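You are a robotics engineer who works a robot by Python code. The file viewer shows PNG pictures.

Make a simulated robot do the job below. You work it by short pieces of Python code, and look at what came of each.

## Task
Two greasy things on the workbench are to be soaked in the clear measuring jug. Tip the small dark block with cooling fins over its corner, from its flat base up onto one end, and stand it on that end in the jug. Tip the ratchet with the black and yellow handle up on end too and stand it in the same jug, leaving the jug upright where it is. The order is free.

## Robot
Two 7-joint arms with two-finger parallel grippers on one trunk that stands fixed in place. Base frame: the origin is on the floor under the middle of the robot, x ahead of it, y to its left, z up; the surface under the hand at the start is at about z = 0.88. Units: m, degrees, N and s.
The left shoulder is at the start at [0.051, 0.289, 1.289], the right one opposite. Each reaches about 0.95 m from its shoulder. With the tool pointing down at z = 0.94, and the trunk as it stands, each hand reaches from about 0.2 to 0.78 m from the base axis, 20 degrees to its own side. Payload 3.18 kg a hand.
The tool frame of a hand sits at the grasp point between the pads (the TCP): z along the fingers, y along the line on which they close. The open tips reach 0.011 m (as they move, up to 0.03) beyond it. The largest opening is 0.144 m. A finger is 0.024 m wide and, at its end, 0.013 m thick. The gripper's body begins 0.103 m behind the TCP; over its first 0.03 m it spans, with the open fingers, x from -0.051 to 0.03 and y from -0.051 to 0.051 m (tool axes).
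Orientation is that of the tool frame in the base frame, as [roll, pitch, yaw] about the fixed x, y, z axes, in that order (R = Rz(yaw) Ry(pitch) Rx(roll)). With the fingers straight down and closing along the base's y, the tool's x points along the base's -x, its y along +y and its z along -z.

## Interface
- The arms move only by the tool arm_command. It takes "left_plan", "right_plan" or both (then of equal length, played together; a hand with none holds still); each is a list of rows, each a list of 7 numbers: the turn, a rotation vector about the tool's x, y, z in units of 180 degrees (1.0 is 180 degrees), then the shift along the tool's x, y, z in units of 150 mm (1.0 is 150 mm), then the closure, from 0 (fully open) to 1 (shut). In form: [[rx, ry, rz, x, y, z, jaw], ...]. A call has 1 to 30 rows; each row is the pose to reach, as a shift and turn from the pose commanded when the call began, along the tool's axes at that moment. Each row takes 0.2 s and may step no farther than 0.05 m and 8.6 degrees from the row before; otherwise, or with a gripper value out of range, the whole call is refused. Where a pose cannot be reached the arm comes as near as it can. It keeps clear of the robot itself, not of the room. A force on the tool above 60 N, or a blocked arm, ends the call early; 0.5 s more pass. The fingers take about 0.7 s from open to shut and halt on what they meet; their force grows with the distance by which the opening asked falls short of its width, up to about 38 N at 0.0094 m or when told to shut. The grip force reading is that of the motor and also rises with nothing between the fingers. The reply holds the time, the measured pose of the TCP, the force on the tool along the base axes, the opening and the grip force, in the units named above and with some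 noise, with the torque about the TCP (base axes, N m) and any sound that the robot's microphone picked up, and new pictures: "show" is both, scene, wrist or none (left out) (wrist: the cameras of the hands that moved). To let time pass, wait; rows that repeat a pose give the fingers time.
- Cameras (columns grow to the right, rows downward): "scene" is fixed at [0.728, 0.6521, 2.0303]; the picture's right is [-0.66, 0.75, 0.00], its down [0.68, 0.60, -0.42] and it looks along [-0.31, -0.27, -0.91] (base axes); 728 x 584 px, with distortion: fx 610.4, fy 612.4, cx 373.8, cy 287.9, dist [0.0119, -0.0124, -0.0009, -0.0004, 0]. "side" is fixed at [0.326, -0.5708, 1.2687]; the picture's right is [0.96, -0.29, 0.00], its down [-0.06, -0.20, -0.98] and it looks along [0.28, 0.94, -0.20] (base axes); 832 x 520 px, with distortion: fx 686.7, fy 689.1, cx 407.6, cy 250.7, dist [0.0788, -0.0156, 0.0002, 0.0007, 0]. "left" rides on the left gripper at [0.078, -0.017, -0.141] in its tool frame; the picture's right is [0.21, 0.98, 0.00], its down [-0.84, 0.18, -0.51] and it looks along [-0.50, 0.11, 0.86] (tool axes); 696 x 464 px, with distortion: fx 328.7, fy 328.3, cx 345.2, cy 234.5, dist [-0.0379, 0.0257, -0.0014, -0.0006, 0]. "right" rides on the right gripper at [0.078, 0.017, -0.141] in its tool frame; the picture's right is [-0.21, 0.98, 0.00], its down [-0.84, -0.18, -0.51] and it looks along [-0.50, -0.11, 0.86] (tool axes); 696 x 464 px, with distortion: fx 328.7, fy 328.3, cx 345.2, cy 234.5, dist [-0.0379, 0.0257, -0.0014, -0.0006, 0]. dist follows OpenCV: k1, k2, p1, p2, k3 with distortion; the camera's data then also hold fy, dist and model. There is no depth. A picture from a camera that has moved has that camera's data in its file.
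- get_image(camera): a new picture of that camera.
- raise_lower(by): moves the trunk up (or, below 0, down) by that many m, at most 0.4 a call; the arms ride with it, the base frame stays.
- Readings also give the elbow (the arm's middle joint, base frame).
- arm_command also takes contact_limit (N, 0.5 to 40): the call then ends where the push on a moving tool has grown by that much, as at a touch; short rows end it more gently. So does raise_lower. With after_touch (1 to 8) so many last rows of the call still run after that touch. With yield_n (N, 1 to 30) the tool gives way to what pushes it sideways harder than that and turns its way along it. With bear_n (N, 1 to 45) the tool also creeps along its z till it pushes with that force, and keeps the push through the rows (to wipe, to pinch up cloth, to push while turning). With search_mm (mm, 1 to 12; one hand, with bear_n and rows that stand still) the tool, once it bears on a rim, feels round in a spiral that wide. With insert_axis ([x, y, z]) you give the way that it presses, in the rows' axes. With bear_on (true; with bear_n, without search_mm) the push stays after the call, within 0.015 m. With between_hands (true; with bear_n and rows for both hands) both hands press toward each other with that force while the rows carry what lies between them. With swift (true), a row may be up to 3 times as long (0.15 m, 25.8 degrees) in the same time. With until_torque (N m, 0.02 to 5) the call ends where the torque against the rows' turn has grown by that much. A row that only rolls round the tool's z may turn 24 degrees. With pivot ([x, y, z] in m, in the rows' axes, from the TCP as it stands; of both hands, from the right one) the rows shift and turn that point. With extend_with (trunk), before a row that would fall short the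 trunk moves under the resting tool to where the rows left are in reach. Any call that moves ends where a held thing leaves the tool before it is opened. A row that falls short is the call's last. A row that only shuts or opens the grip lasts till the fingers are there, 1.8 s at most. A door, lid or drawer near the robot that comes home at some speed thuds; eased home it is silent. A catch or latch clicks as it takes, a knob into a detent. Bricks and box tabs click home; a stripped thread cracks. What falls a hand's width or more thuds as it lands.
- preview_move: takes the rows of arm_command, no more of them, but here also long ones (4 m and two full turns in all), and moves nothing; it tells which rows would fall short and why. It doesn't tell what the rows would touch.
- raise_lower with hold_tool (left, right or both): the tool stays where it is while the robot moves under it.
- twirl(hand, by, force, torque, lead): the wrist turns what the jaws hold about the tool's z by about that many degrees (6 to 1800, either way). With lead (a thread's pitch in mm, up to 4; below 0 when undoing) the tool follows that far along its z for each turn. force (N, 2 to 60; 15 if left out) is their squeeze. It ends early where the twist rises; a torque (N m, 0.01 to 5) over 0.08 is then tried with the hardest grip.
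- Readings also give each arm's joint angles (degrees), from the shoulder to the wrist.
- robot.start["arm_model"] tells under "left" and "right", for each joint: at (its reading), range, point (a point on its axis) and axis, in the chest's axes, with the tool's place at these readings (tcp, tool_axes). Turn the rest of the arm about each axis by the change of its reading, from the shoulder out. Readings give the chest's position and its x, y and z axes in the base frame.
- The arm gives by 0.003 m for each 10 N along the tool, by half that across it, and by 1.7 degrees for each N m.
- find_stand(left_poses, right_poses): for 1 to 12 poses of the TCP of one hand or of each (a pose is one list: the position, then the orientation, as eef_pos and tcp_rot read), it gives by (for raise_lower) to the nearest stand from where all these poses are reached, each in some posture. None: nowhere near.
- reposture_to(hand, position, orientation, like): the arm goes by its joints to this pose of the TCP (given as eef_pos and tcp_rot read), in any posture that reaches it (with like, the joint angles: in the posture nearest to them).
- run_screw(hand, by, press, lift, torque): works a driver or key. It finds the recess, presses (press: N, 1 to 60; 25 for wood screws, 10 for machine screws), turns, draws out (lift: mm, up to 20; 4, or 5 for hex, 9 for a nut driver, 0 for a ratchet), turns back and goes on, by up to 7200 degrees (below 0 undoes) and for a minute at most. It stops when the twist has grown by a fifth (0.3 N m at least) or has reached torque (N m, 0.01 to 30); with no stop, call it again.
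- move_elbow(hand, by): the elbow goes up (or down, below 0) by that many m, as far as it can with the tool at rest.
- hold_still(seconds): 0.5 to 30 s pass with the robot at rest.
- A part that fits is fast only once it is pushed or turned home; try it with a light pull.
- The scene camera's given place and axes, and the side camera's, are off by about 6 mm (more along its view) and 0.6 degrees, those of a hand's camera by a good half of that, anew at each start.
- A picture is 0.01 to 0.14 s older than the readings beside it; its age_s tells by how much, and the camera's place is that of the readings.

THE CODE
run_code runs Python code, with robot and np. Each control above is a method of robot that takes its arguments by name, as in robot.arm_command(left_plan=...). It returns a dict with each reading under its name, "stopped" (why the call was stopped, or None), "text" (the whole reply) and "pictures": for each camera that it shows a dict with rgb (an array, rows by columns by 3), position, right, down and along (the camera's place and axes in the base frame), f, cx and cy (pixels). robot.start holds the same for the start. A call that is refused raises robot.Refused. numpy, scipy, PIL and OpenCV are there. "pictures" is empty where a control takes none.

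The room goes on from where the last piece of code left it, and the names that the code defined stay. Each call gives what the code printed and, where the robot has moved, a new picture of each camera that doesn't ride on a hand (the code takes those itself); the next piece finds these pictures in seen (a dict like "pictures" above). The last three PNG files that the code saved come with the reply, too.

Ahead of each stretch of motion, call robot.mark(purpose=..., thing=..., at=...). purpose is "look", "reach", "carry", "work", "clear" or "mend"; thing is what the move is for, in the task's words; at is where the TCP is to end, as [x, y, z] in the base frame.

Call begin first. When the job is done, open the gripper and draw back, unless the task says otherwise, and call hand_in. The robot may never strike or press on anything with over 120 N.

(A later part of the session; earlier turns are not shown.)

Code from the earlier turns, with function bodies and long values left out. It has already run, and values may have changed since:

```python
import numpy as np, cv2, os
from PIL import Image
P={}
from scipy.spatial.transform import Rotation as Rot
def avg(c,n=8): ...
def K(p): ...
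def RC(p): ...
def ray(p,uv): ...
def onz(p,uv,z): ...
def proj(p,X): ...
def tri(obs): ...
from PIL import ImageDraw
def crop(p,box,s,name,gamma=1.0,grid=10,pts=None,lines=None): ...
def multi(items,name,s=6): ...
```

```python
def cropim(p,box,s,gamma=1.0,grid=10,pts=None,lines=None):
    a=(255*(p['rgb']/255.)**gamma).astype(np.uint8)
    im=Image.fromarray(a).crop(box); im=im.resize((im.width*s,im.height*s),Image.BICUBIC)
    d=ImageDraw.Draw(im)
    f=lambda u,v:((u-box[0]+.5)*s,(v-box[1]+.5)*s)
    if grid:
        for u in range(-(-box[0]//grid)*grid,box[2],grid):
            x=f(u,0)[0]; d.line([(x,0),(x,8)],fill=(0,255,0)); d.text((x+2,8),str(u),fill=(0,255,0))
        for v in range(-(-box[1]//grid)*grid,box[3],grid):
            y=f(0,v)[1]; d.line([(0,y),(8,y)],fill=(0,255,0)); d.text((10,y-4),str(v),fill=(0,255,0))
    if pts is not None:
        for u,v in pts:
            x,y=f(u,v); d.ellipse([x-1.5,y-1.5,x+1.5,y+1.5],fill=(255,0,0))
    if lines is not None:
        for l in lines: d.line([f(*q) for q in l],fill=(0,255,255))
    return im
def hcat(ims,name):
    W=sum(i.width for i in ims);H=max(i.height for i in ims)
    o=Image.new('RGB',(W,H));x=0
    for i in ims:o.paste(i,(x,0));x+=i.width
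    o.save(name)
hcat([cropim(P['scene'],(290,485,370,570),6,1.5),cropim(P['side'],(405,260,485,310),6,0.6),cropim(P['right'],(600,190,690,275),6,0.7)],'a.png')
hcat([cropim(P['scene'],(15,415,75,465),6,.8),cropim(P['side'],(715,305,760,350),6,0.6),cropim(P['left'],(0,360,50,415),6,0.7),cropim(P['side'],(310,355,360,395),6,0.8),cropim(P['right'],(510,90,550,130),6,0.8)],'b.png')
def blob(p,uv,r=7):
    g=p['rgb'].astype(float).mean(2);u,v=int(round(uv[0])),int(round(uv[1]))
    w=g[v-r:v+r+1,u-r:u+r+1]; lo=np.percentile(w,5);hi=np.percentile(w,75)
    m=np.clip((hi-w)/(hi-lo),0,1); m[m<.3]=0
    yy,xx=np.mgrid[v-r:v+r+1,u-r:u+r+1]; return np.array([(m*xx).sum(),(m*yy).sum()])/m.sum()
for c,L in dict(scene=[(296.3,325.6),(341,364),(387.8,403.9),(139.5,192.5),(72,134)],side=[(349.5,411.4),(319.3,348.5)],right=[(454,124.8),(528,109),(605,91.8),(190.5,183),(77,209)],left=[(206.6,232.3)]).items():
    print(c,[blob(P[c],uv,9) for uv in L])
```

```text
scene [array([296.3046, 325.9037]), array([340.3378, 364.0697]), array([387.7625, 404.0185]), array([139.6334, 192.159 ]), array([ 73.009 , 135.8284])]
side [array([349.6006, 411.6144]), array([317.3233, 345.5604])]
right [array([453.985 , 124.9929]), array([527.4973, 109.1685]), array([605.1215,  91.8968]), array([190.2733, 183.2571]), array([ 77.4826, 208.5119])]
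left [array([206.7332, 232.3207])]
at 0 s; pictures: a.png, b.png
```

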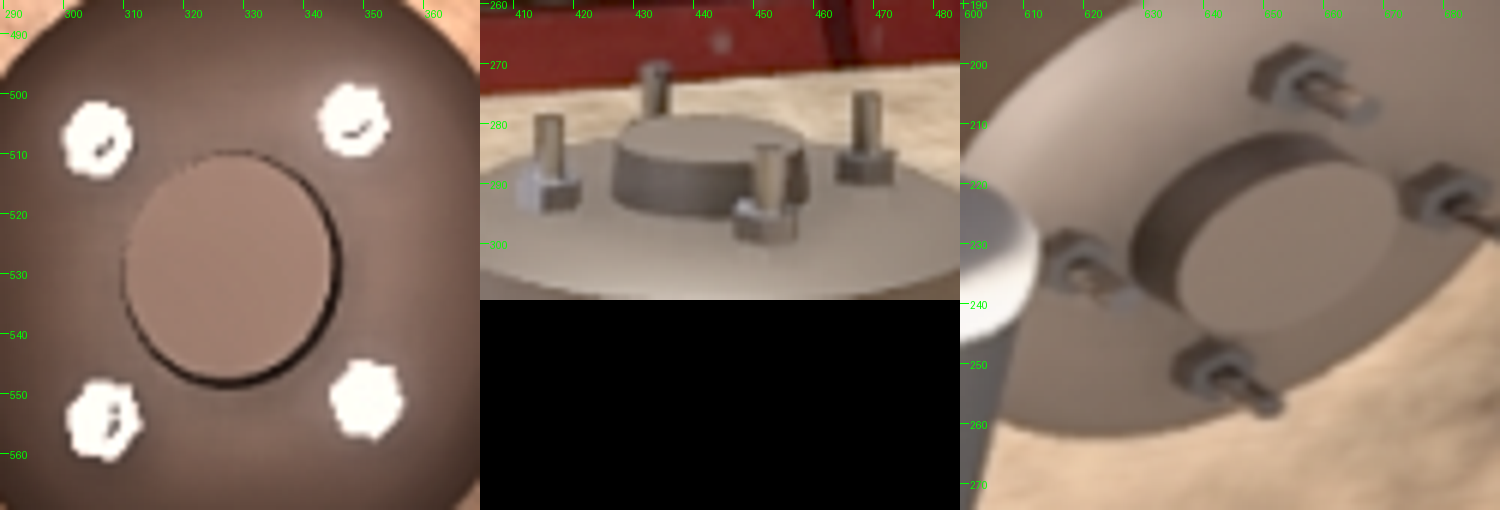

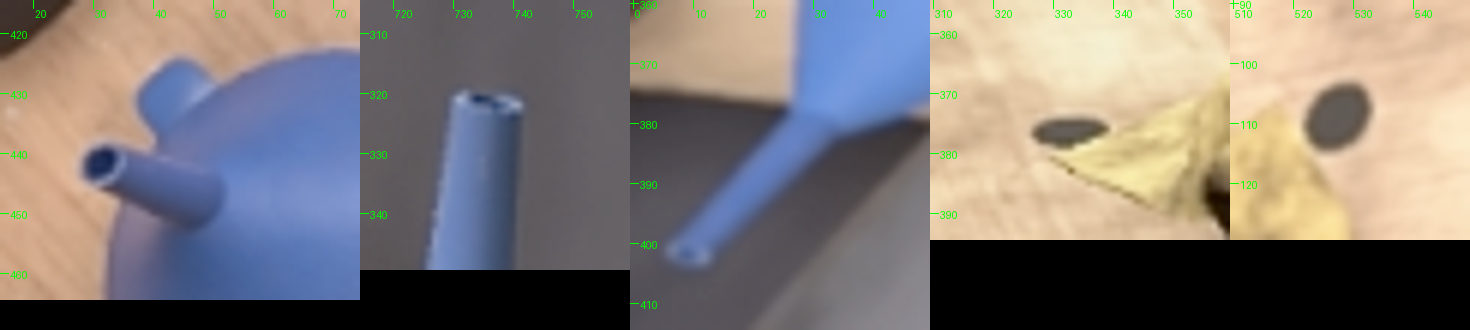

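```python
from scipy.optimize import least_squares
OBS={
'H1':dict(scene=(254,289.7),side=(371.5,457),right=(383.2,140),left=(9,194.7)),
'H2':dict(scene=(296.3,325.7),side=(349.5,411.4),right=(454,124.9)),
'H3':dict(scene=(341,364),side=(332.8,376.4),right=(527.5,109)),
'H4':dict(scene=(387.8,403.9),side=(319.3,348.5),right=(605.1,91.9),left=(206.7,232.3)),
'H5':dict(scene=(139.6,192.2),right=(190.3,183.3)),
'rhole':dict(scene=(196,354.3),side=(504.2,409.3),right=(412,230),left=(38.8,277.5)),
'whole':dict(scene=(234.2,276.9),side=(391.7,434.3),right=(368.2,159.4)),
'funnel':dict(scene=(31.5,442),side=(735.7,321.2),left=(9.3,401.7)),
'hub':dict(scene=(327.4,528.8),side=(442.7,282.5),right=(654,230.5),left=(226.7,346.2)),
'bolt':dict(scene=(470.4,501.8),side=(320.8,296.3),left=(311.7,272.5)),
'bA':dict(scene=(430.6,408),side=(287.5,322),right=(677.3,49.8),left=(238,227.5)),
'bB':dict(scene=(391.2,434.4),side=(341,320.7),right=(643.5,115.8),left=(224.3,262)),
'bC':dict(scene=(413,466.6),side=(342.5,309.6),right=(687.5,117.2),left=(256.3,274.3)),
'bD':dict(scene=(453.3,438.2),side=(292.3,309.8),left=(271.7,241)),
'HbA':dict(side=(287.8,337.2),right=(660,50.3),left=(241.7,220.8)),
'HbB':dict(side=(340.3,336.3),right=(630,112.7)),
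'sq':dict(scene=(260,292),side=(367.5,420),right=(400,142),left=(10,206.5)),
}
def adj(p,x):
    q=dict(p);R=Rot.from_rotvec(x[3:]).as_matrix()
    q['position']=p['position']+x[:3]
    for k in['right','down','along']:q[k]=R@p[k]
    return q
cams=['scene','side','left','right'];names=list(OBS)
X0=[tri([(P[c],uv) for c,uv in OBS[n].items()]) for n in names]
for n,x in zip(names,X0):print(n,x)
def res(v):
    Q={c:adj(P[c],v[6*i:6*i+6]) for i,c in enumerate(cams)};r=[]
    for i,c in enumerate(cams):
        s=1 if i<2 else .55
        r+=list(v[6*i:6*i+3]/(.0045*s))+list(v[6*i+3:6*i+6]/(np.radians(.4)*s))
    zt=v[24]
    for j,n in enumerate(names):
        X=v[25+3*j:28+3*j]
        for c,uv in OBS[n].items(): r+=list((proj(Q[c],X)[0]-uv)/.4)
        if n[0]=='H': r.append((X[2]-zt)/.0004)
    return np.array(r)
v0=np.r_[np.zeros(24),.88,np.concatenate([x[0] for x in X0])]
s=least_squares(res,v0,loss='soft_l1',x_scale=.01);v=s.x
Q={c:adj(P[c],v[6*i:6*i+6]) for i,c in enumerate(cams)}
print(v[:24].reshape(4,6),v[24])
XX={n:v[25+3*j:28+3*j] for j,n in enumerate(names)}
for n in names:print(n,XX[n],[np.round(proj(Q[c],XX[n])[0]-uv,1) for c,uv in OBS[n].items()])
```

```text
H1 (array([0.4915, 0.1199, 0.8812]), [array([ 2.6, -4. ]), array([-1.4,  4.6]), array([-0.6,  1.8]), array([3.9, 5. ])])
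H2 (array([0.4946, 0.2428, 0.8817]), [array([ 1.7, -2.3]), array([0.2, 3. ]), array([1.8, 3.5])])
H3 (array([0.4946, 0.3636, 0.8814]), [array([ 1.2, -2.4]), array([-0.6,  3.3]), array([2.4, 3.8])])
H4 (array([0.4924, 0.4815, 0.8817]), [array([ 0.6, -3.9]), array([-2.1,  4. ]), array([1.2, 3.2]), array([1.7, 2.9])])
H5 (array([ 0.4994, -0.2492,  0.8613]), [array([1.8, 1. ]), array([-1.7,  1.5])])
rhole (array([0.6656, 0.1454, 0.9038]), [array([ 2.8, -4.2]), array([-0.3,  4. ]), array([-0.6,  2.5]), array([3.2, 3. ])])
whole (array([0.5097, 0.0912, 0.9215]), [array([ 2.4, -2. ]), array([0.9, 2.8]), array([1.2, 3.5])])
funnel (array([0.9526, 0.0985, 1.0061]), [array([ 1.9, -5.7]), array([2.4, 2.7]), array([3.8, 2.8])])
hub (array([0.7285, 0.5524, 0.9557]), [array([ 0.7, -5.3]), array([-1.9,  3.8]), array([-0.6,  4.4]), array([2.7, 2.6])])
bolt (array([0.5342, 0.7044, 0.9055]), [array([-1. , -4.2]), array([-1.5,  3.5]), array([2.5, 5.2])])
bA (array([0.4505, 0.5496, 0.9091]), [array([ 0.6, -4.4]), array([-2.2,  3.9]), array([1. , 4.6]), array([2., 3.])])
bB (array([0.5363, 0.5267, 0.9099]), [array([ 0.5, -4.2]), array([-2.7,  4.2]), array([0.7, 4.5]), array([1.9, 2.9])])
bC (array([0.5533, 0.5924, 0.9096]), [array([ 0.4, -4.5]), array([-2. ,  3.6]), array([0.2, 4.3]), array([2.2, 2.7])])
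bD (array([0.4689, 0.6156, 0.9113]), [array([-0.2, -3.5]), array([-1.2,  2.9]), array([2.1, 4.5])])
HbA (array([0.4471, 0.545 , 0.8864]), [array([-3.8,  2.7]), array([1.4, 2.3]), array([-0.8,  1.9])])
HbB (array([0.5318, 0.5174, 0.8914]), [array([-3.4,  1. ]), array([-0.5,  3.8])])
sq (array([0.4934, 0.1457, 0.9125]), [array([ 2.1, -4.5]), array([-1.3,  4.9]), array([0.6, 2.7]), array([3.6, 4.1])])
[[-0.0029 -0.0048 -0.0074  0.0001  0.0048 -0.0037]
 [ 0.0004 -0.0045 -0.0024 -0.007  -0.0033  0.0073]
 [ 0.0002  0.0016 -0.0001  0.003  -0.0002  0.0074]
 [ 0.0004  0.0006  0.0031 -0.0029  0.0003 -0.0057]] 0.8767324828041935
H1 [0.4909 0.1192 0.8768] [array([ 0.1, -0.3]), array([-0.1,  0. ]), array([-0.4, -0.1]), array([0.3, 1.2])]
H2 [0.491  0.2403 0.8767] [array([-0.1,  0.1]), array([ 0.1, -0.1]), array([-0. , -0.3])]
H3 [0.491  0.3611 0.8766] [array([-0.4, -0. ]), array([ 0.1, -0.1]), array([ 0.1, -0.2])]
H4 [0.4909 0.4819 0.8766] [array([-0.3,  0.4]), array([ 0. , -0.1]), array([ 0.2, -0.3]), array([-0.4, -0.1])]
H5 [ 0.4927 -0.2406  0.8767] [array([0.3, 0.2]), array([-0.2,  0.2])]
rhole [0.6647 0.1454 0.9002] [array([0.3, 0.1]), array([0.3, 0. ]), array([ 0.2, -0.2]), array([-0.4, -0.1])]
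whole [0.5062 0.0883 0.9171] [array([0.1, 0.1]), array([ 0., -0.]), array([-0.1, -0. ])]
funnel [0.9492 0.1013 1.0031] [array([-0.1,  0. ]), array([-0. , -0.1]), array([ 0. , -0.2])]
hub [0.7266 0.5529 0.9522] [array([0.1, 0. ]), array([-0.1,  0. ]), array([-0. ,  0.2]), array([-0.1, -0. ])]
bolt [0.5303 0.7055 0.8993] [array([-0.2, -0.3]), array([-0.2,  0.2]), array([0.5, 1.4])]
bA [0.4486 0.5506 0.904 ] [array([ 0.3, -0.2]), array([-0. , -0.3]), array([-0.2,  0.2]), array([ 0.2, -0.1])]
bB [0.5345 0.5274 0.9052] [array([-0. ,  0.2]), array([-0.7,  0.1]), array([0.1, 0.3]), array([-0.2, -0.1])]
bC [0.5515 0.5933 0.9051] [array([0.1, 0.1]), array([ 0.1, -0.5]), array([-0.2, -0.1]), array([ 0. , -0.1])]
bD [0.4649 0.6159 0.9044] [array([-0.1, -0.1]), array([ 0.1, -0. ]), array([0.1, 0. ])]
HbA [0.4486 0.55   0.8768] [array([0.2, 0. ]), array([0., 0.]), array([ 0. , -0.3])]
HbB [0.5342 0.5277 0.8769] [array([0. , 0.5]), array([0.1, 0. ])]
sq [0.4924 0.1454 0.9084] [array([-0.1, -0.8]), array([-0.2,  0.3]), array([0.8, 0.3]), array([-0. ,  0.2])]
at 0 s; pictures: none, as the robot has not moved
```

```python
def c2p(box,s,pts): return [(box[0]+x/s-.5,box[1]+y/s-.5) for x,y in pts]
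rim=c2p((115,415),9,[(520,230),(400,250),(290,312),(205,392),(150,485),(130,545),(119,620),(122,668),(158,788),(215,865),(290,915),(620,248),(716,310),(770,385),(797,460)])
bot=c2p((115,415),9,[(720,420),(620,440),(520,515),(455,607),(436,690),(445,770),(497,865)])
boto=c2p((115,415),9,[(935,620),(925,720),(880,820),(790,905)])
srim=c2p((510,240),7,[(130,192),(200,160),(330,142),(450,148),(600,180),(697,235),(315,276),(200,252)])
sbot=c2p((510,240),7,[(152,850),(260,918),(400,940),(520,930),(618,865)])
def circ(c,r,z,n=360):
    t=np.linspace(0,2*np.pi,n);return np.c_[c[0]+r*np.cos(t),c[1]+r*np.sin(t),np.full(n,z)]
def dd(p,C,pts):
    u=proj(p,C).astype(np.float32);return [cv2.pointPolygonTest(u.reshape(-1,1,2),(float(a),float(b)),True) for a,b in pts]
s=least_squares(lambda x:dd(Q['scene'],circ(x[:2],x[2],x[3]),rim)+dd(Q['side'],circ(x[:2],x[2],x[3]),srim),[.82,.3,.06,1.03],diff_step=1e-3);print(s.x,s.fun);jr=s.x
s=least_squares(lambda x:dd(Q['scene'],circ(x[:2],x[2],.877),boto)+dd(Q['scene'],circ(x[:2],x[3],.882),bot)+dd(Q['side'],circ(x[:2],x[2],.877),sbot),[.82,.3,.05,.05],diff_step=1e-3);print(s.x,s.fun);jb=s.x
L=lambda c:[proj(Q[c],circ(jr[:2],jr[2],jr[3])),proj(Q[c],circ(jb[:2],jb[2],.877))]
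hcat([cropim(Q['scene'],(115,415,230,530),6,1.6,lines=L('scene')),cropim(Q['side'],(510,240,630,390),5,.9,lines=L('side')),cropim(Q['right'],(450,245,550,365),6,1.5,lines=L('right'))],'a.png')
for uv in c2p((115,415),9,[(620,945),(275,125)]):print(onz(Q['scene'],uv,jr[3]))
print('ratchet')
for nm,a,b,z in [('end',(112,728),(418,1000),.889),('collar',(425,425),(368,598),.888),('head',(652,210),(316,240),.89),('y/b',(352,492),(378,707),.889)]:
    print(nm,onz(Q['scene'],c2p((180,270),8,[a])[0],z),onz(Q['right'],c2p((360,110),8,[b])[0],z))
for y,xl,xr in [(240,238,397),(500,328,381),(650,318,424),(720,331,433),(800,334,455),(900,346,468),(950,353,477)]:
    a,b=[onz(Q['right'],uv,.889) for uv in c2p((360,110),8,[(xl,y),(xr,y)])];print((a+b)/2,np.linalg.norm(a-b))
print('spray base',onz(Q['side'],(580,330),.877))
print('cover',[onz(Q['scene'],uv,.9) for uv in[(172,325),(162,347),(155,285),(105,265),(70,295),(130,355)]])
print('rag',[onz(Q['scene'],uv,.88) for uv in[(220,366),(275,334),(337,356),(285,440)]])
print('vise',[onz(Q['scene'],uv,.89) for uv in[(456,508),(492,457)]],tri([(Q['scene'],(522,437)),(Q['left'],(318,256))]),tri([(Q['scene'],(504,461)),(Q['side'],(286,247))]))
print('brush',[onz(Q['scene'],uv,.91) for uv in[(152,209),(240,283)]])
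```

```text
[0.8397 0.318  0.0593 1.0237] [-0.1951 -0.0195  0.3919  0.0822  0.0178  0.0255  0.0207  0.2256  0.2598
 -0.0154 -0.1399 -0.3236 -0.1432  0.0613  0.11    0.9027  0.0209 -1.1218
 -0.996   0.098  -0.2665 -0.628  -0.4499]
[0.8411 0.3183 0.0488 0.0479] [-0.5275 -0.0168 -0.0077  0.0663 -1.221  -0.7801  0.1574 -0.1379  0.149
  0.6602  1.0134  0.6554  1.1305  1.3379  1.8218 -2.412 ]
[0.8618 0.3841 1.0237]
[0.8105 0.2325 1.0237]
ratchet
end [0.6759 0.1456 0.889 ] [0.6818 0.1445 0.889 ]
collar [0.5719 0.1446 0.888 ] [0.5751 0.1458 0.888 ]
head [0.4941 0.146  0.89  ] [0.4924 0.1451 0.89  ]
y/b [0.5961 0.1445 0.889 ] [0.6018 0.1446 0.889 ]
[0.4928 0.1455 0.889 ] 0.03337425871828796
[0.5512 0.1457 0.889 ] 0.011700201248149564
[0.5874 0.1448 0.889 ] 0.02412567151927745
[0.6052 0.1451 0.889 ] 0.023558600710664502
[0.6263 0.1454 0.889 ] 0.028429276482493188
[0.6535 0.1451 0.889 ] 0.029297381768803872
[0.6676 0.1454 0.889 ] 0.030112181320435638
spray base [0.9478 0.4513 0.877 ]
cover [array([0.6554, 0.0642, 0.9   ]), array([0.6982, 0.0844, 0.9   ]), array([ 0.6208, -0.0274,  0.9   ]), array([ 0.6587, -0.1389,  0.9   ]), array([ 0.7473, -0.1379,  0.9   ]), array([0.7492, 0.0507, 0.9   ])]
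rag [array([0.6491, 0.1886, 0.88  ]), array([0.532, 0.222, 0.88 ]), array([0.4843, 0.3458, 0.88  ]), array([0.6669, 0.3834, 0.88  ])]
vise [array([0.5536, 0.6937, 0.89  ]), array([0.4418, 0.6892, 0.89  ])] (array([0.4117, 0.7034, 1.0039]), [array([0.1, 0.1]), array([-0.2, -0.1])]) (array([0.4644, 0.7032, 1.0017]), [array([-1.1,  1. ]), array([-1.3, -0.3])])
brush [array([ 0.5096, -0.163 ,  0.91  ]), array([0.5064, 0.1032, 0.91  ])]
at 0 s; pictures: a.png
```

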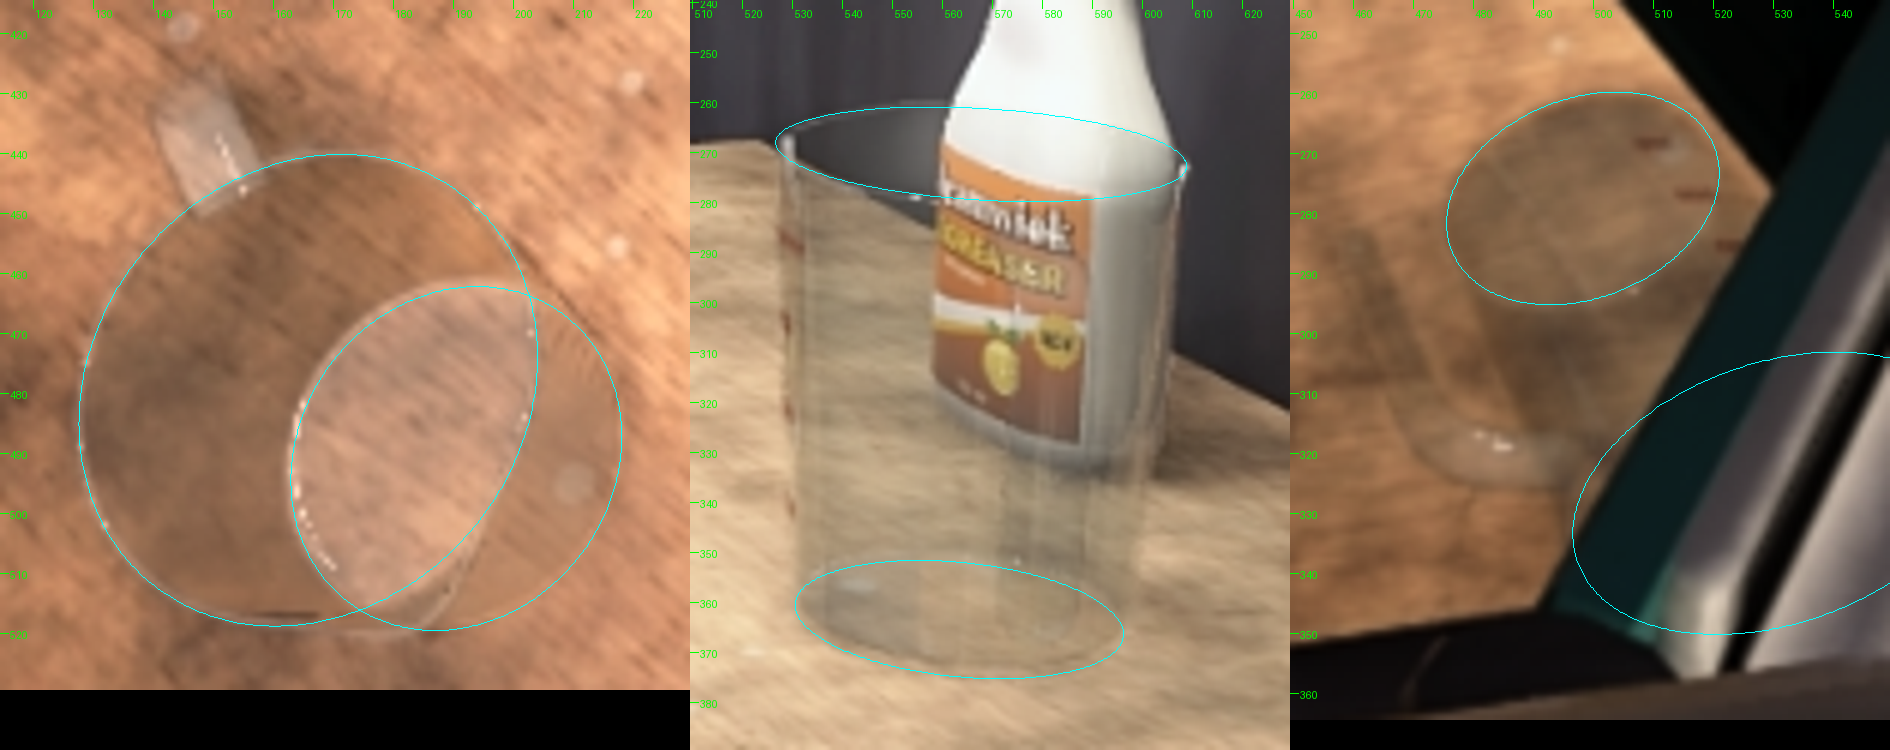

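```python
def Rtool(tilt,yaw=0,roll=0):
    # tilt>0: fingers lean forward; yaw: heading; roll about the tool z
    R0=np.diag([-1.,1,-1])
    return Rot.from_euler('z',yaw,degrees=True).as_matrix()@Rot.from_euler('y',-tilt,degrees=True).as_matrix()@R0@Rot.from_euler('z',roll,degrees=True).as_matrix()
def rpy(R): return list(Rot.from_matrix(R).as_euler('xyz',degrees=True))
for t in [0,10,15,20,25,30,40]:
    r=robot.find_stand(left_poses=[[.84,.318,.975]+rpy(Rtool(t)),[.84,.318,1.13]+rpy(Rtool(t))])
    print(t,r['text'])
hcat([cropim(P['scene'],(135,0,285,170),5,.7),cropim(P['scene'],(590,165,728,320),5,.7)],'a.png')
hcat([cropim(P['left'],(30,140,230,390),4,.6,20),cropim(P['left'],(450,200,620,440),4,.6,20)],'b.png')
hcat([cropim(P['side'],(0,0,360,170),4,.5,20)],'c.png')
```

```text
0 by: None
10 by: None
15 by: None
20 by: None
25 by: None
30 by: -0.3
40 by: -0.3
at 0 s; pictures: scene, side, a.png, b.png, c.png
```

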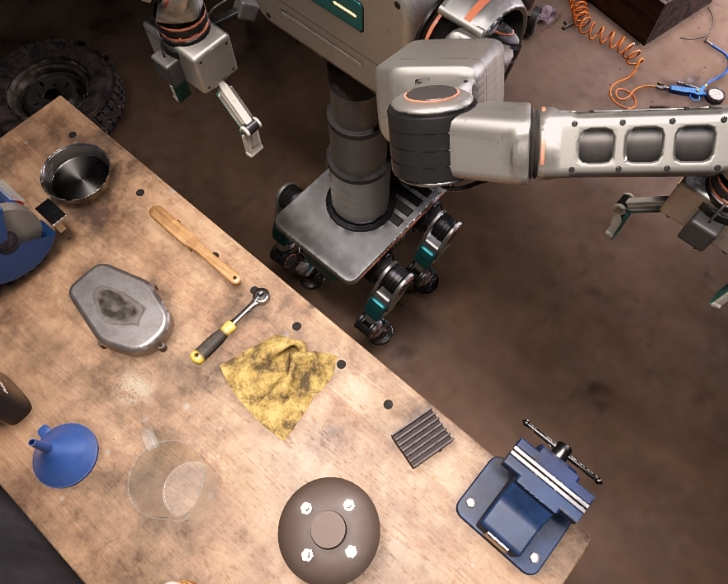

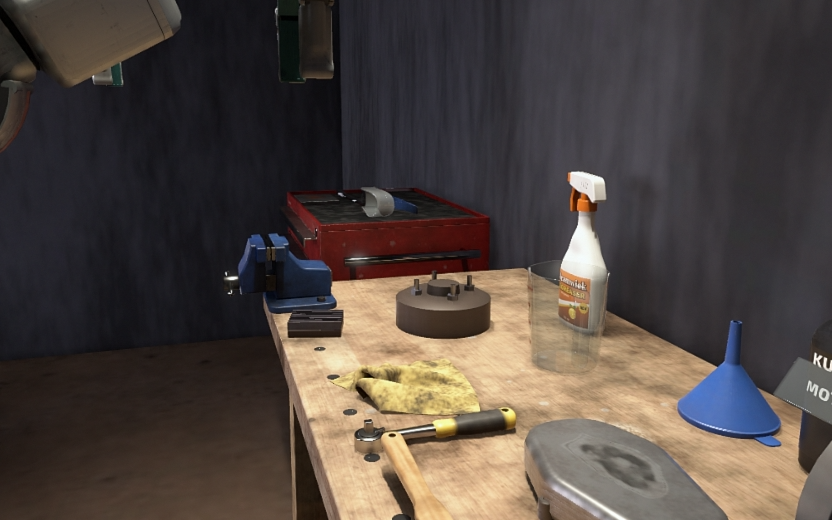

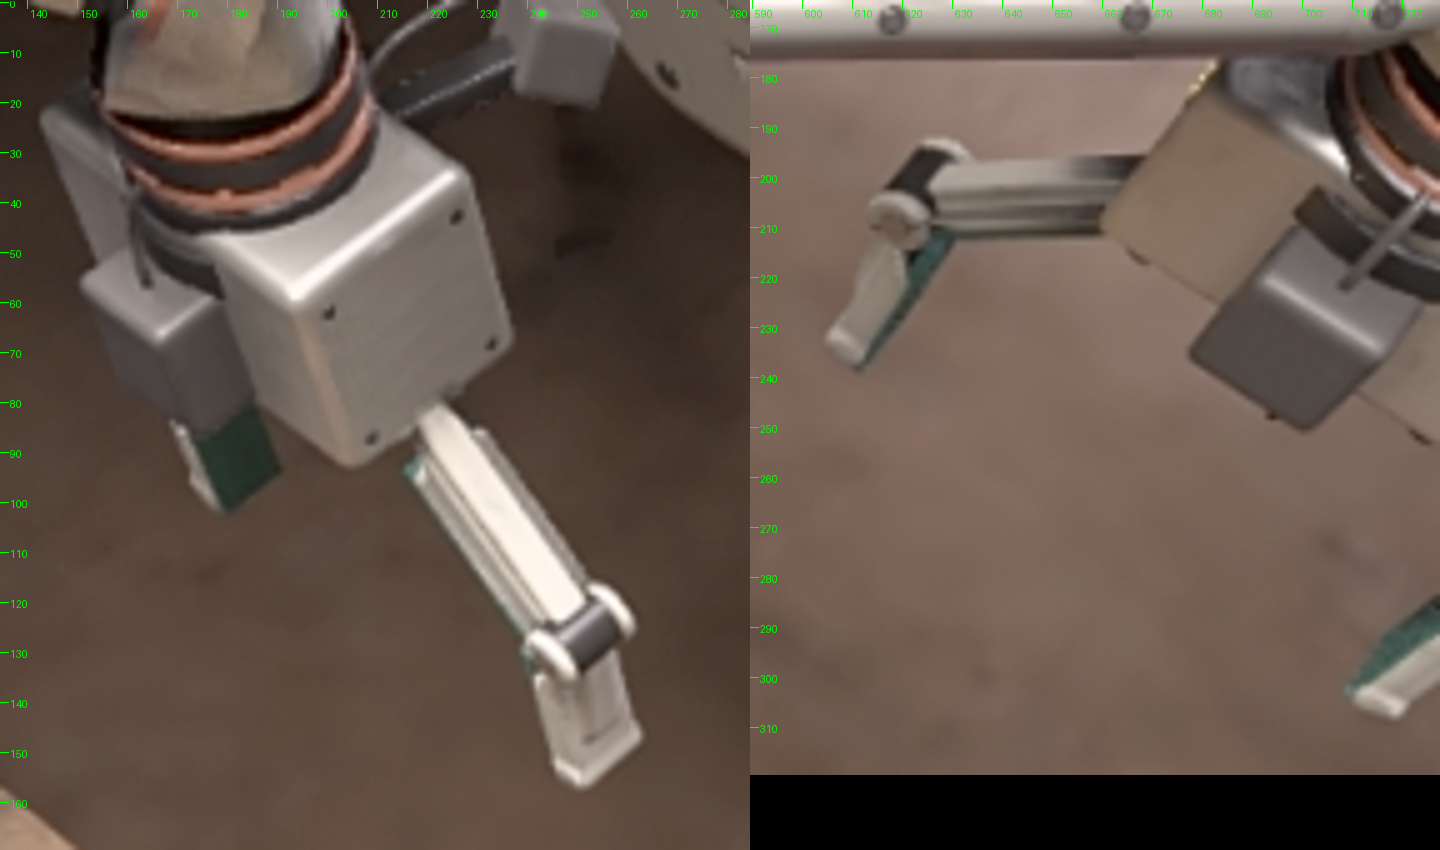

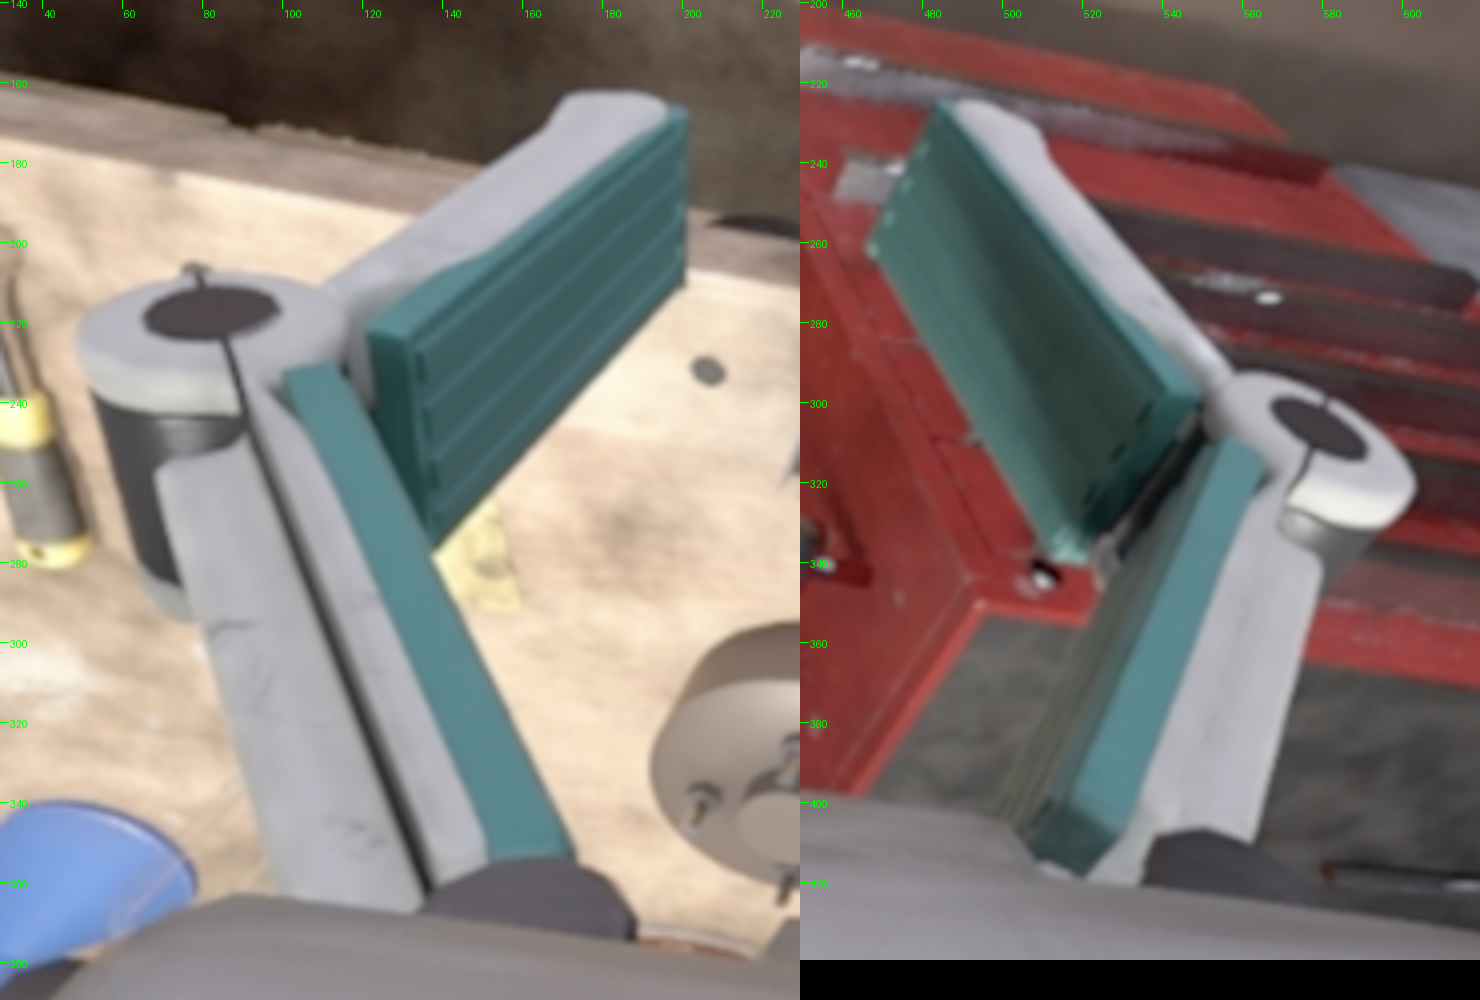

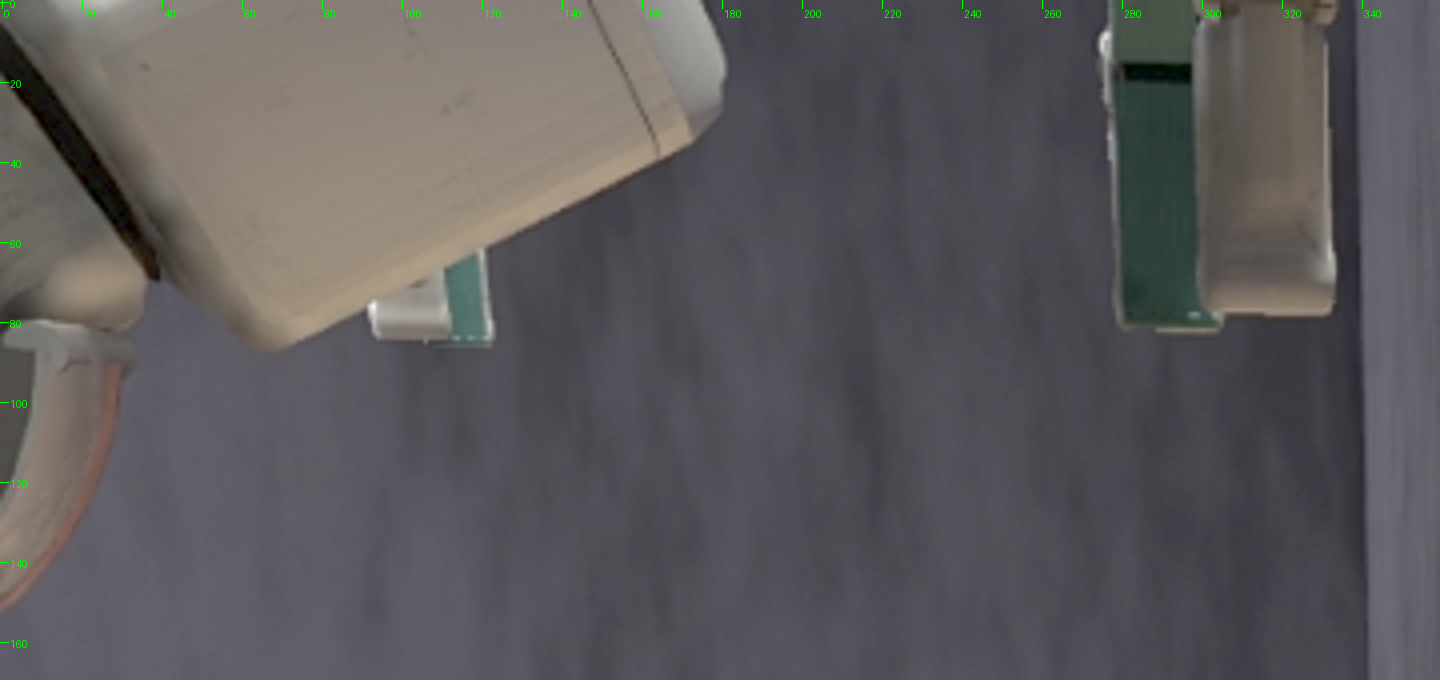

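```python
st=robot.start
def Rof(e): return Rot.from_euler('xyz',e,degrees=True).as_matrix()
R0=Rof(st['left_tcp_rot']);p0=np.array(st['left_eef_pos'])
def totool(p,p0,R0):
    q=dict(p);q['position']=R0.T@(p['position']-p0)
    for k in['right','down','along']:q[k]=R0.T@p[k]
    return q
CT=totool(Q['left'],p0,R0);print(CT['position'])
def sym(C,a,b):
    s=least_squares(lambda X:np.r_[proj(C,X*[1,-1,1])[0]-a,proj(C,X)[0]-b],[.012,.07,0]);return s.x,s.fun.round(1)
print('knuckle',sym(CT,(82.3,217.5),(579.3,306.5)))
print('tip',sym(CT,(201.5,168),(484,226)))
print('tip-x',sym(CT,(201,211),(466.5,262)))
print('root',sym(CT,(132,223),(541,297)))
print('knuckle out',sym(CT,(49,223),(603,320)))
print('prox pad root',sym(CT,(170,347),(518,399)))
print('prox pad end',sym(CT,(113,231),(556,309)))
print('vise handle end',tri([(Q['scene'],(526,422)),(Q['left'],(322,207.5))]),tri([(Q['scene'],(598,480)),(Q['left'],(406,223.5))]))
print('bench edge',[onz(Q['scene'],uv,.877) for uv in[(422,395),(469,435),(272,270)]])
print('drum',[onz(Q['scene'],uv,.92) for uv in[(278,531),(380,531),(329,477),(365,495)]])
for uv in [(583,172),(605,190),(568,178)]:
    d=ray(Q['side'],uv);o=Q['side']['position'];print('spray',o+d*(.47-o[1])/d[1])
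def rowsfrom(poses,p0,R0):
    out=[]
    for p,R,j in poses:
        out.append([float(x) for x in np.r_[Rot.from_matrix(R0.T@R).as_rotvec()/np.pi,R0.T@(np.array(p)-p0)/.15,j]])
    return out
for t in [20,23,26,30]:
    ps=[([.55,.5,1.15],Rtool(t),.8),([.84,.318,1.13],Rtool(t),.8),([.84,.318,1.05],Rtool(t),.8),([.84,.318,.972],Rtool(t),.8)]
    r=robot.preview_move(left_plan=rowsfrom(ps,p0,R0));print(t,r['text'])
print(r.keys())
```

```text
[ 0.0752 -0.0155 -0.1409]
knuckle (array([ 0.0186,  0.0775, -0.0603]), array([-0.,  0.,  0., -0.]))
tip (array([ 0.0177,  0.064 , -0.0083]), array([-0.1,  0.3,  0.1, -0.3]))
tip-x (array([-0.0031,  0.0642, -0.0082]), array([-0.1,  0.4,  0.1, -0.5]))
root (array([ 0.0169,  0.0666, -0.0562]), array([-0. ,  0.2,  0. , -0.2]))
knuckle out (array([ 0.0189,  0.082 , -0.0659]), array([ 0., -0., -0.,  0.]))
prox pad root (array([ 0.0165,  0.0379, -0.0966]), array([-0.3,  1.7,  0.3, -2. ]))
prox pad end (array([ 0.0172,  0.0685, -0.0621]), array([ 0. , -0.1, -0. ,  0.1]))
vise handle end (array([0.3619, 0.6969, 0.9282]), [array([-0.1, -0.1]), array([0.2, 0. ])]) (array([0.3613, 0.8491, 0.9267]), [array([0.2, 0.1]), array([-0.2, -0.1])])
bench edge [array([0.4338, 0.52  , 0.877 ]), array([0.4347, 0.6337, 0.877 ]), array([0.4351, 0.1155, 0.877 ])]
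drum [array([0.7838, 0.4898, 0.92  ]), array([0.671 , 0.6187, 0.92  ]), array([0.6637, 0.4948, 0.92  ]), array([0.6447, 0.5617, 0.92  ])]
spray [0.9466 0.47   1.152 ]
spray [0.9911 0.47   1.1199]
spray [0.9189 0.47   1.1427]
20 left hand would fall short: row 1, 2, 3, 4 (row 1: the arm would meet the robot's body; short by 0.084 m and 4.0 degrees; the last pose is in reach with the trunk moved by -0.1 m; with extend_with the robot looks for a place from which the rows are in reach)
23 left hand would fall short: row 1, 2, 3, 4 (row 1: the arm would meet the robot's body; short by 0.072 m and 4.0 degrees; another posture of the arm reaches the last pose; with extend_with the robot looks for a place from which the rows are in reach)
26 left hand would fall short: row 1, 2, 3, 4 (row 1: the arm would meet the robot's body; short by 0.098 m and 6.0 degrees; another posture of the arm reaches the last pose; with extend_with the robot looks for a place from which the rows are in reach)
30 left hand would fall short: row 1, 2, 3, 4 (row 1: the arm would meet the robot's body; short by 0.082 m and 5.0 degrees; another posture of the arm reaches the last pose; with extend_with the robot looks for a place from which the rows are in reach)
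dict_keys(['stopped', 'text', 'left hand would fall short', 'pictures'])
at 0 s; pictures: scene, side
```

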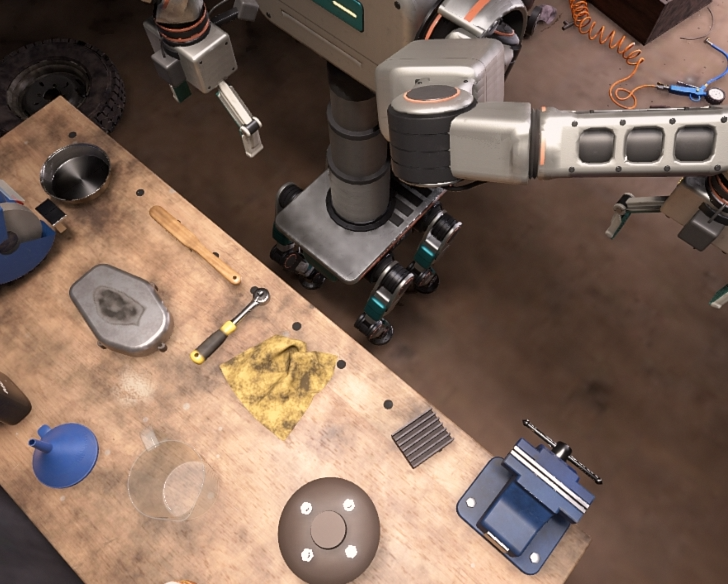

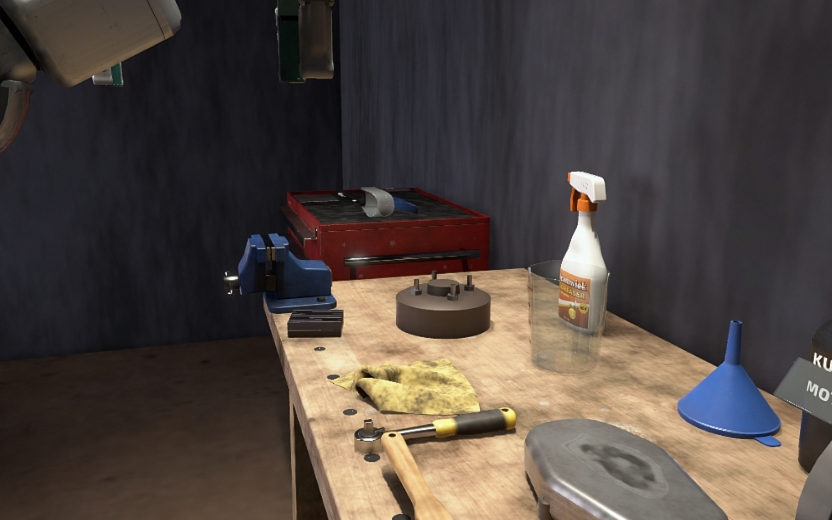

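```python
AM=st['arm_model'];CH=np.array(st['chest position']);CA=np.array(st['chest axes']).T
def fk(q,hand='left',full=False):
    m=AM[hand];R=np.eye(3);t=np.zeros(3);pts=[];ax=[]
    for i in range(7):
        a=np.array(m['axis'][i]);a=a/np.linalg.norm(a);p=np.array(m['point'][i])
        pts.append(CH+CA@(R@p+t));ax.append(CA@R@a)
        Ri=Rot.from_rotvec(a*np.radians(q[i]-m['at'][i])).as_matrix()
        t=t+R@(p-Ri@p);R=R@Ri
    P_=CH+CA@(R@np.array(m['tcp'])+t);RR=CA@R@np.array(m['tool_axes']).T
    return (P_,RR,np.array(pts),np.array(ax)) if full else (P_,RR)
q0=np.array(AM['left']['at']);print(fk(q0,full=True))
LIM=np.array(AM['left']['range'])
def swivel(pts):
    s,e,w=pts[1],pts[3],pts[5];a=(w-s)/np.linalg.norm(w-s)
    d=np.array([0,0,-1.]);d-=a*(d@a);d/=np.linalg.norm(d);o=np.cross(a,d)
    return np.degrees(np.arctan2((e-s)@o,(e-s)@d))
def ik(p,R,q,sw=None,it=60):
    q=np.array(q,float)
    for k in range(it):
        P_,RR,pts,ax=fk(q,full=True)
        e=np.r_[p-P_,.3*Rot.from_matrix(R@RR.T).as_rotvec()]
        J=np.array([np.r_[np.cross(ax[i],P_-pts[i]),.3*ax[i]] for i in range(7)]).T
        if sw is not None:
            s0=swivel(pts);g=np.zeros(7)
            for i in range(4):
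                d=np.zeros(7);d[i]=.01;g[i]=(swivel(fk(q+d,full=True)[2])-s0)/.01
            J=np.vstack([J,.05*g]);e=np.r_[e,.05*np.radians(sw-s0)]
        if np.linalg.norm(e)<1e-4:break
        dq=np.degrees(J.T@np.linalg.solve(J@J.T+1e-4*np.eye(len(e)),e));dq*=min(1,15/np.abs(dq).max())
        q+=dq;q[3]=max(q[3],8)
    return q,np.linalg.norm(e[:6]),pts
def interp(a,b,n):
    rv=Rot.from_matrix(b[1]@a[1].T).as_rotvec()
    return [(np.array(a[0])+(np.array(b[0])-a[0])*s,Rot.from_rotvec(rv*s).as_matrix()@a[1]) for s in np.linspace(0,1,n+1)[1:]]
def tipTCP(tip,R,e=.029): return np.array(tip)-R[:,2]*e
def KP(tip,R): return (tipTCP(tip,R),R)
def keyp(r1,r2,r3):
    return [('pre',KP([.44,.588,.96],Rtool(62,-15,r1))),('grasp',KP([.495,.573,.891],Rtool(62,-15,r1))),('tipped',KP([.557,.556,.927],Rtool(-28,-15,r1))),
 ('up',KP([.557,.556,1.0],Rtool(-10,-15,r1))),('regrasp',KP([.563,.579,.947],Rtool(25,75,r2))),('above',KP([.864,.31,1.11],Rtool(25,0,r2))),('in',KP([.864,.31,.95],Rtool(25,0,r2))),
 ('rat',KP([.665,.145,.881],Rtool(-10,0,r3))),('rat45',KP([.62,.145,1.01],Rtool(35,0,r3))),('rat90',KP([.49,.145,1.066],Rtool(80,0,r3))),('rabove',KP([.85,.34,1.23],Rtool(80,0,r3))),('rin',KP([.85,.34,1.07],Rtool(80,0,r3)))]
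for rr in [(0,0,0),(0,180,180)]:
  for sw in [30,75]:
    print(rr,sw);q=q0.copy();prev=fk(q0);s0=swivel(fk(q0,full=True)[2])
    for n,kp in keyp(*rr):
        for i,(p,R) in enumerate(interp(prev,kp,8)): q,e,pts=ik(p,R,q,sw if n!='pre' else s0+(sw-s0)*(i+1)/8)
        prev=kp;print(' ',n,q.round(0),round(e,4),pts[3].round(2),pts[5].round(3))
```

```text
(array([0.1872, 0.6953, 1.3017]), array([[-1.    ,  0.0004, -0.0001],
       [ 0.0004,  1.    ,  0.0002],
       [ 0.0001,  0.0002, -1.    ]]), array([[0.0517, 0.2158, 1.2895],
       [0.0517, 0.2888, 1.2895],
       [0.1438, 0.3166, 1.3414],
       [0.3454, 0.4086, 1.4708],
       [0.3111, 0.5085, 1.5079],
       [0.1873, 0.6952, 1.5528],
       [0.1872, 0.6952, 1.4978]]), array([[ 0.    , -1.    ,  0.    ],
       [-0.4907,  0.    ,  0.8713],
       [-0.8426, -0.2547, -0.4746],
       [-0.3419, -0.4279,  0.8367],
       [ 0.5421, -0.817 , -0.1964],
       [-0.1747, -0.8482,  0.5   ],
       [ 0.0001, -0.0002,  1.    ]]))
(0, 0, 0) 30
  pre [-18.  21.  55. 113. 104. 271. -23.] 0.0 [-0.03  0.44  0.97] [0.201 0.652 1.091]
  grasp [-14.  21.  44. 103.  95. 284. -33.] 0.0 [-0.01  0.44  0.96] [0.256 0.637 1.022]
  tipped [ 64.  27. -21.  33. 107. 180.  59.] 0.0044 [0.36 0.44 1.17] [0.689 0.524 1.172]
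  up [ 55.  44. -24.  70. 141. 176.  80.] 0.024 [0.29 0.54 1.16] [0.604 0.546 1.274]
  regrasp [ 31.  32.  -4.  95.  76. 203. 136.] 0.0001 [0.24 0.48 1.04] [0.532 0.465 1.201]
  above [ 86.   7. -29.  23.  59. 262.  34.] 0.0001 [0.42 0.32 1.29] [0.746 0.31  1.364]
  in [ 74.   7. -29.  21.  51. 280.  27.] 0.0 [0.41 0.32 1.22] [0.746 0.31  1.204]
  rat [ 66.  -4. -34.  32.  79. 231.  67.] 0.0 [0.39 0.25 1.16] [0.714 0.145 1.157]
  rat45 [ 39.  12. -35. 114.  67. 219.  94.] 0.0 [0.3  0.35 1.03] [0.459 0.145 1.239]
  rat90 [ 11.  28. -60. 144. -16. 259.  88.] 0.0 [0.13 0.43 0.96] [0.214 0.145 1.115]
  rabove [ 47.  25. -18.  94.  29. 296.  40.] 0.0 [0.32 0.43 1.08] [0.574 0.34  1.279]
  rin [ 33.  22. -18.  87.  12. 319.  38.] 0.0 [0.26 0.42 1.02] [0.574 0.34  1.119]
(0, 0, 0) 75
  pre [-50.  44.  45. 113. 112. 318. -37.] 0.0 [-0.12  0.56  1.12] [0.201 0.652 1.091]
  grasp [-38.  48.  27. 103. 107. 327. -43.] 0.0 [-0.07  0.57  1.09] [0.256 0.637 1.022]
  tipped [ 73.  37. -68.  37. 124. 212.  42.] 0.0 [0.35 0.48 1.21] [0.684 0.522 1.174]
  up [ 73.  56. -64.  70. 129. 222.  48.] 0.0 [0.27 0.58 1.24] [0.604 0.543 1.276]
  regrasp [ 52.  61. -52.  95.  91. 236. 143.] 0.0 [0.22 0.59 1.18] [0.532 0.465 1.201]
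  above [ 93.  13. -75.  23.  98. 271.  36.] 0.0001 [0.41 0.34 1.32] [0.746 0.31  1.364]
  in [ 80.  12. -74.  21.  90. 288.  30.] 0.0 [0.41 0.33 1.24] [0.746 0.31  1.204]
  rat [ 75.   3. -78.  32. 114. 247.  65.] 0.0 [0.41 0.28 1.2 ] [0.714 0.145 1.157]
  rat45 [ 71.  33. -76. 114.  78. 250. 110.] 0.0 [0.36 0.46 1.19] [0.459 0.145 1.239]
  rat90 [  58.   34. -104.  144.   28.  213.  150.] 0.0 [0.32 0.47 1.12] [0.214 0.145 1.115]
  rabove [ 73.  48. -67.  94.  28. 305.  80.] 0.0 [0.31 0.54 1.22] [0.574 0.34  1.279]
  rin [ 57.  44. -66.  87.   2. 315.  93.] 0.0 [0.29 0.52 1.15] [0.574 0.34  1.119]
(0, 180, 180) 30
  pre [-18.  21.  55. 113. 104. 271. -23.] 0.0 [-0.03  0.44  0.97] [0.201 0.652 1.091]
  grasp [-14.  21.  44. 103.  95. 284. -33.] 0.0 [-0.01  0.44  0.96] [0.256 0.637 1.022]
  tipped [ 64.  27. -21.  33. 107. 180.  59.] 0.0044 [0.36 0.44 1.17] [0.689 0.524 1.172]
  up [ 55.  44. -24.  70. 141. 176.  80.] 0.024 [0.29 0.54 1.16] [0.604 0.546 1.274]
  regrasp [ 31.  32.  -4.  95. 120. 157.   0.] 0.0 [0.24 0.48 1.04] [0.532 0.465 1.201]
  above [ 87.   7. -29.  23. 179.  98. -26.] 0.0 [0.42 0.32 1.29] [0.746 0.31  1.364]
  in [ 74.   7. -29.  21. 185.  80. -19.] 0.0001 [0.41 0.32 1.22] [0.746 0.31  1.204]
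  rat [ 66.  -4. -34.  32. 167. 129. -25.] 0.0 [0.39 0.25 1.16] [0.714 0.145 1.157]
  rat45 [ 39.  12. -35. 114. 138. 141. -15.] 0.0 [0.3  0.35 1.02] [0.459 0.145 1.239]
  rat90 [ 11.  28. -60. 144. 102. 101.  25.] 0.0001 [0.13 0.43 0.96] [0.214 0.145 1.115]
  rabove [ 47.  25. -18.  94. 174.  64.   5.] 0.0 [0.32 0.43 1.08] [0.574 0.34  1.279]
  rin [ 33.  22. -18.  87. 171.  41.  17.] 0.0 [0.26 0.42 1.02] [0.574 0.34  1.119]
(0, 180, 180) 75
  pre [-50.  44.  45. 113. 112. 318. -37.] 0.0 [-0.12  0.56  1.12] [0.201 0.652 1.091]
  grasp [-38.  48.  27. 103. 107. 327. -43.] 0.0 [-0.07  0.57  1.09] [0.256 0.637 1.022]
  tipped [ 73.  37. -68.  37. 124. 212.  42.] 0.0 [0.35 0.48 1.21] [0.684 0.522 1.174]
  up [ 73.  56. -64.  70. 129. 222.  48.] 0.0 [0.27 0.58 1.24] [0.604 0.543 1.276]
  regrasp [ 52.  61. -52.  95.  91. 236. -37.] 0.0 [0.22 0.59 1.18] [0.532 0.465 1.201]
  above [  93.   13.  -75.   23.   98.  271. -144.] 0.0001 [0.41 0.34 1.32] [0.746 0.31  1.364]
  in [  80.   12.  -74.   21.   90.  288. -150.] 0.0 [0.41 0.33 1.24] [0.746 0.31  1.204]
  rat [  76.    3.  -78.   32.  114.  247. -115.] 0.0 [0.41 0.28 1.2 ] [0.714 0.145 1.157]
  rat45 [ 71.  33. -76. 114.  78. 250. -70.] 0.0 [0.36 0.46 1.19] [0.459 0.145 1.239]
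  rat90 [  58.   34. -104.  144.   28.  213.  -30.] 0.0 [0.32 0.47 1.12] [0.214 0.145 1.115]
  rabove [  73.   48.  -67.   94.   28.  305. -100.] 0.0 [0.31 0.54 1.22] [0.574 0.34  1.279]
  rin [ 57.  44. -66.  87.   2. 315. -87.] 0.0 [0.29 0.52 1.15] [0.574 0.34  1.119]
at 0 s; pictures: none, as the robot has not moved
```

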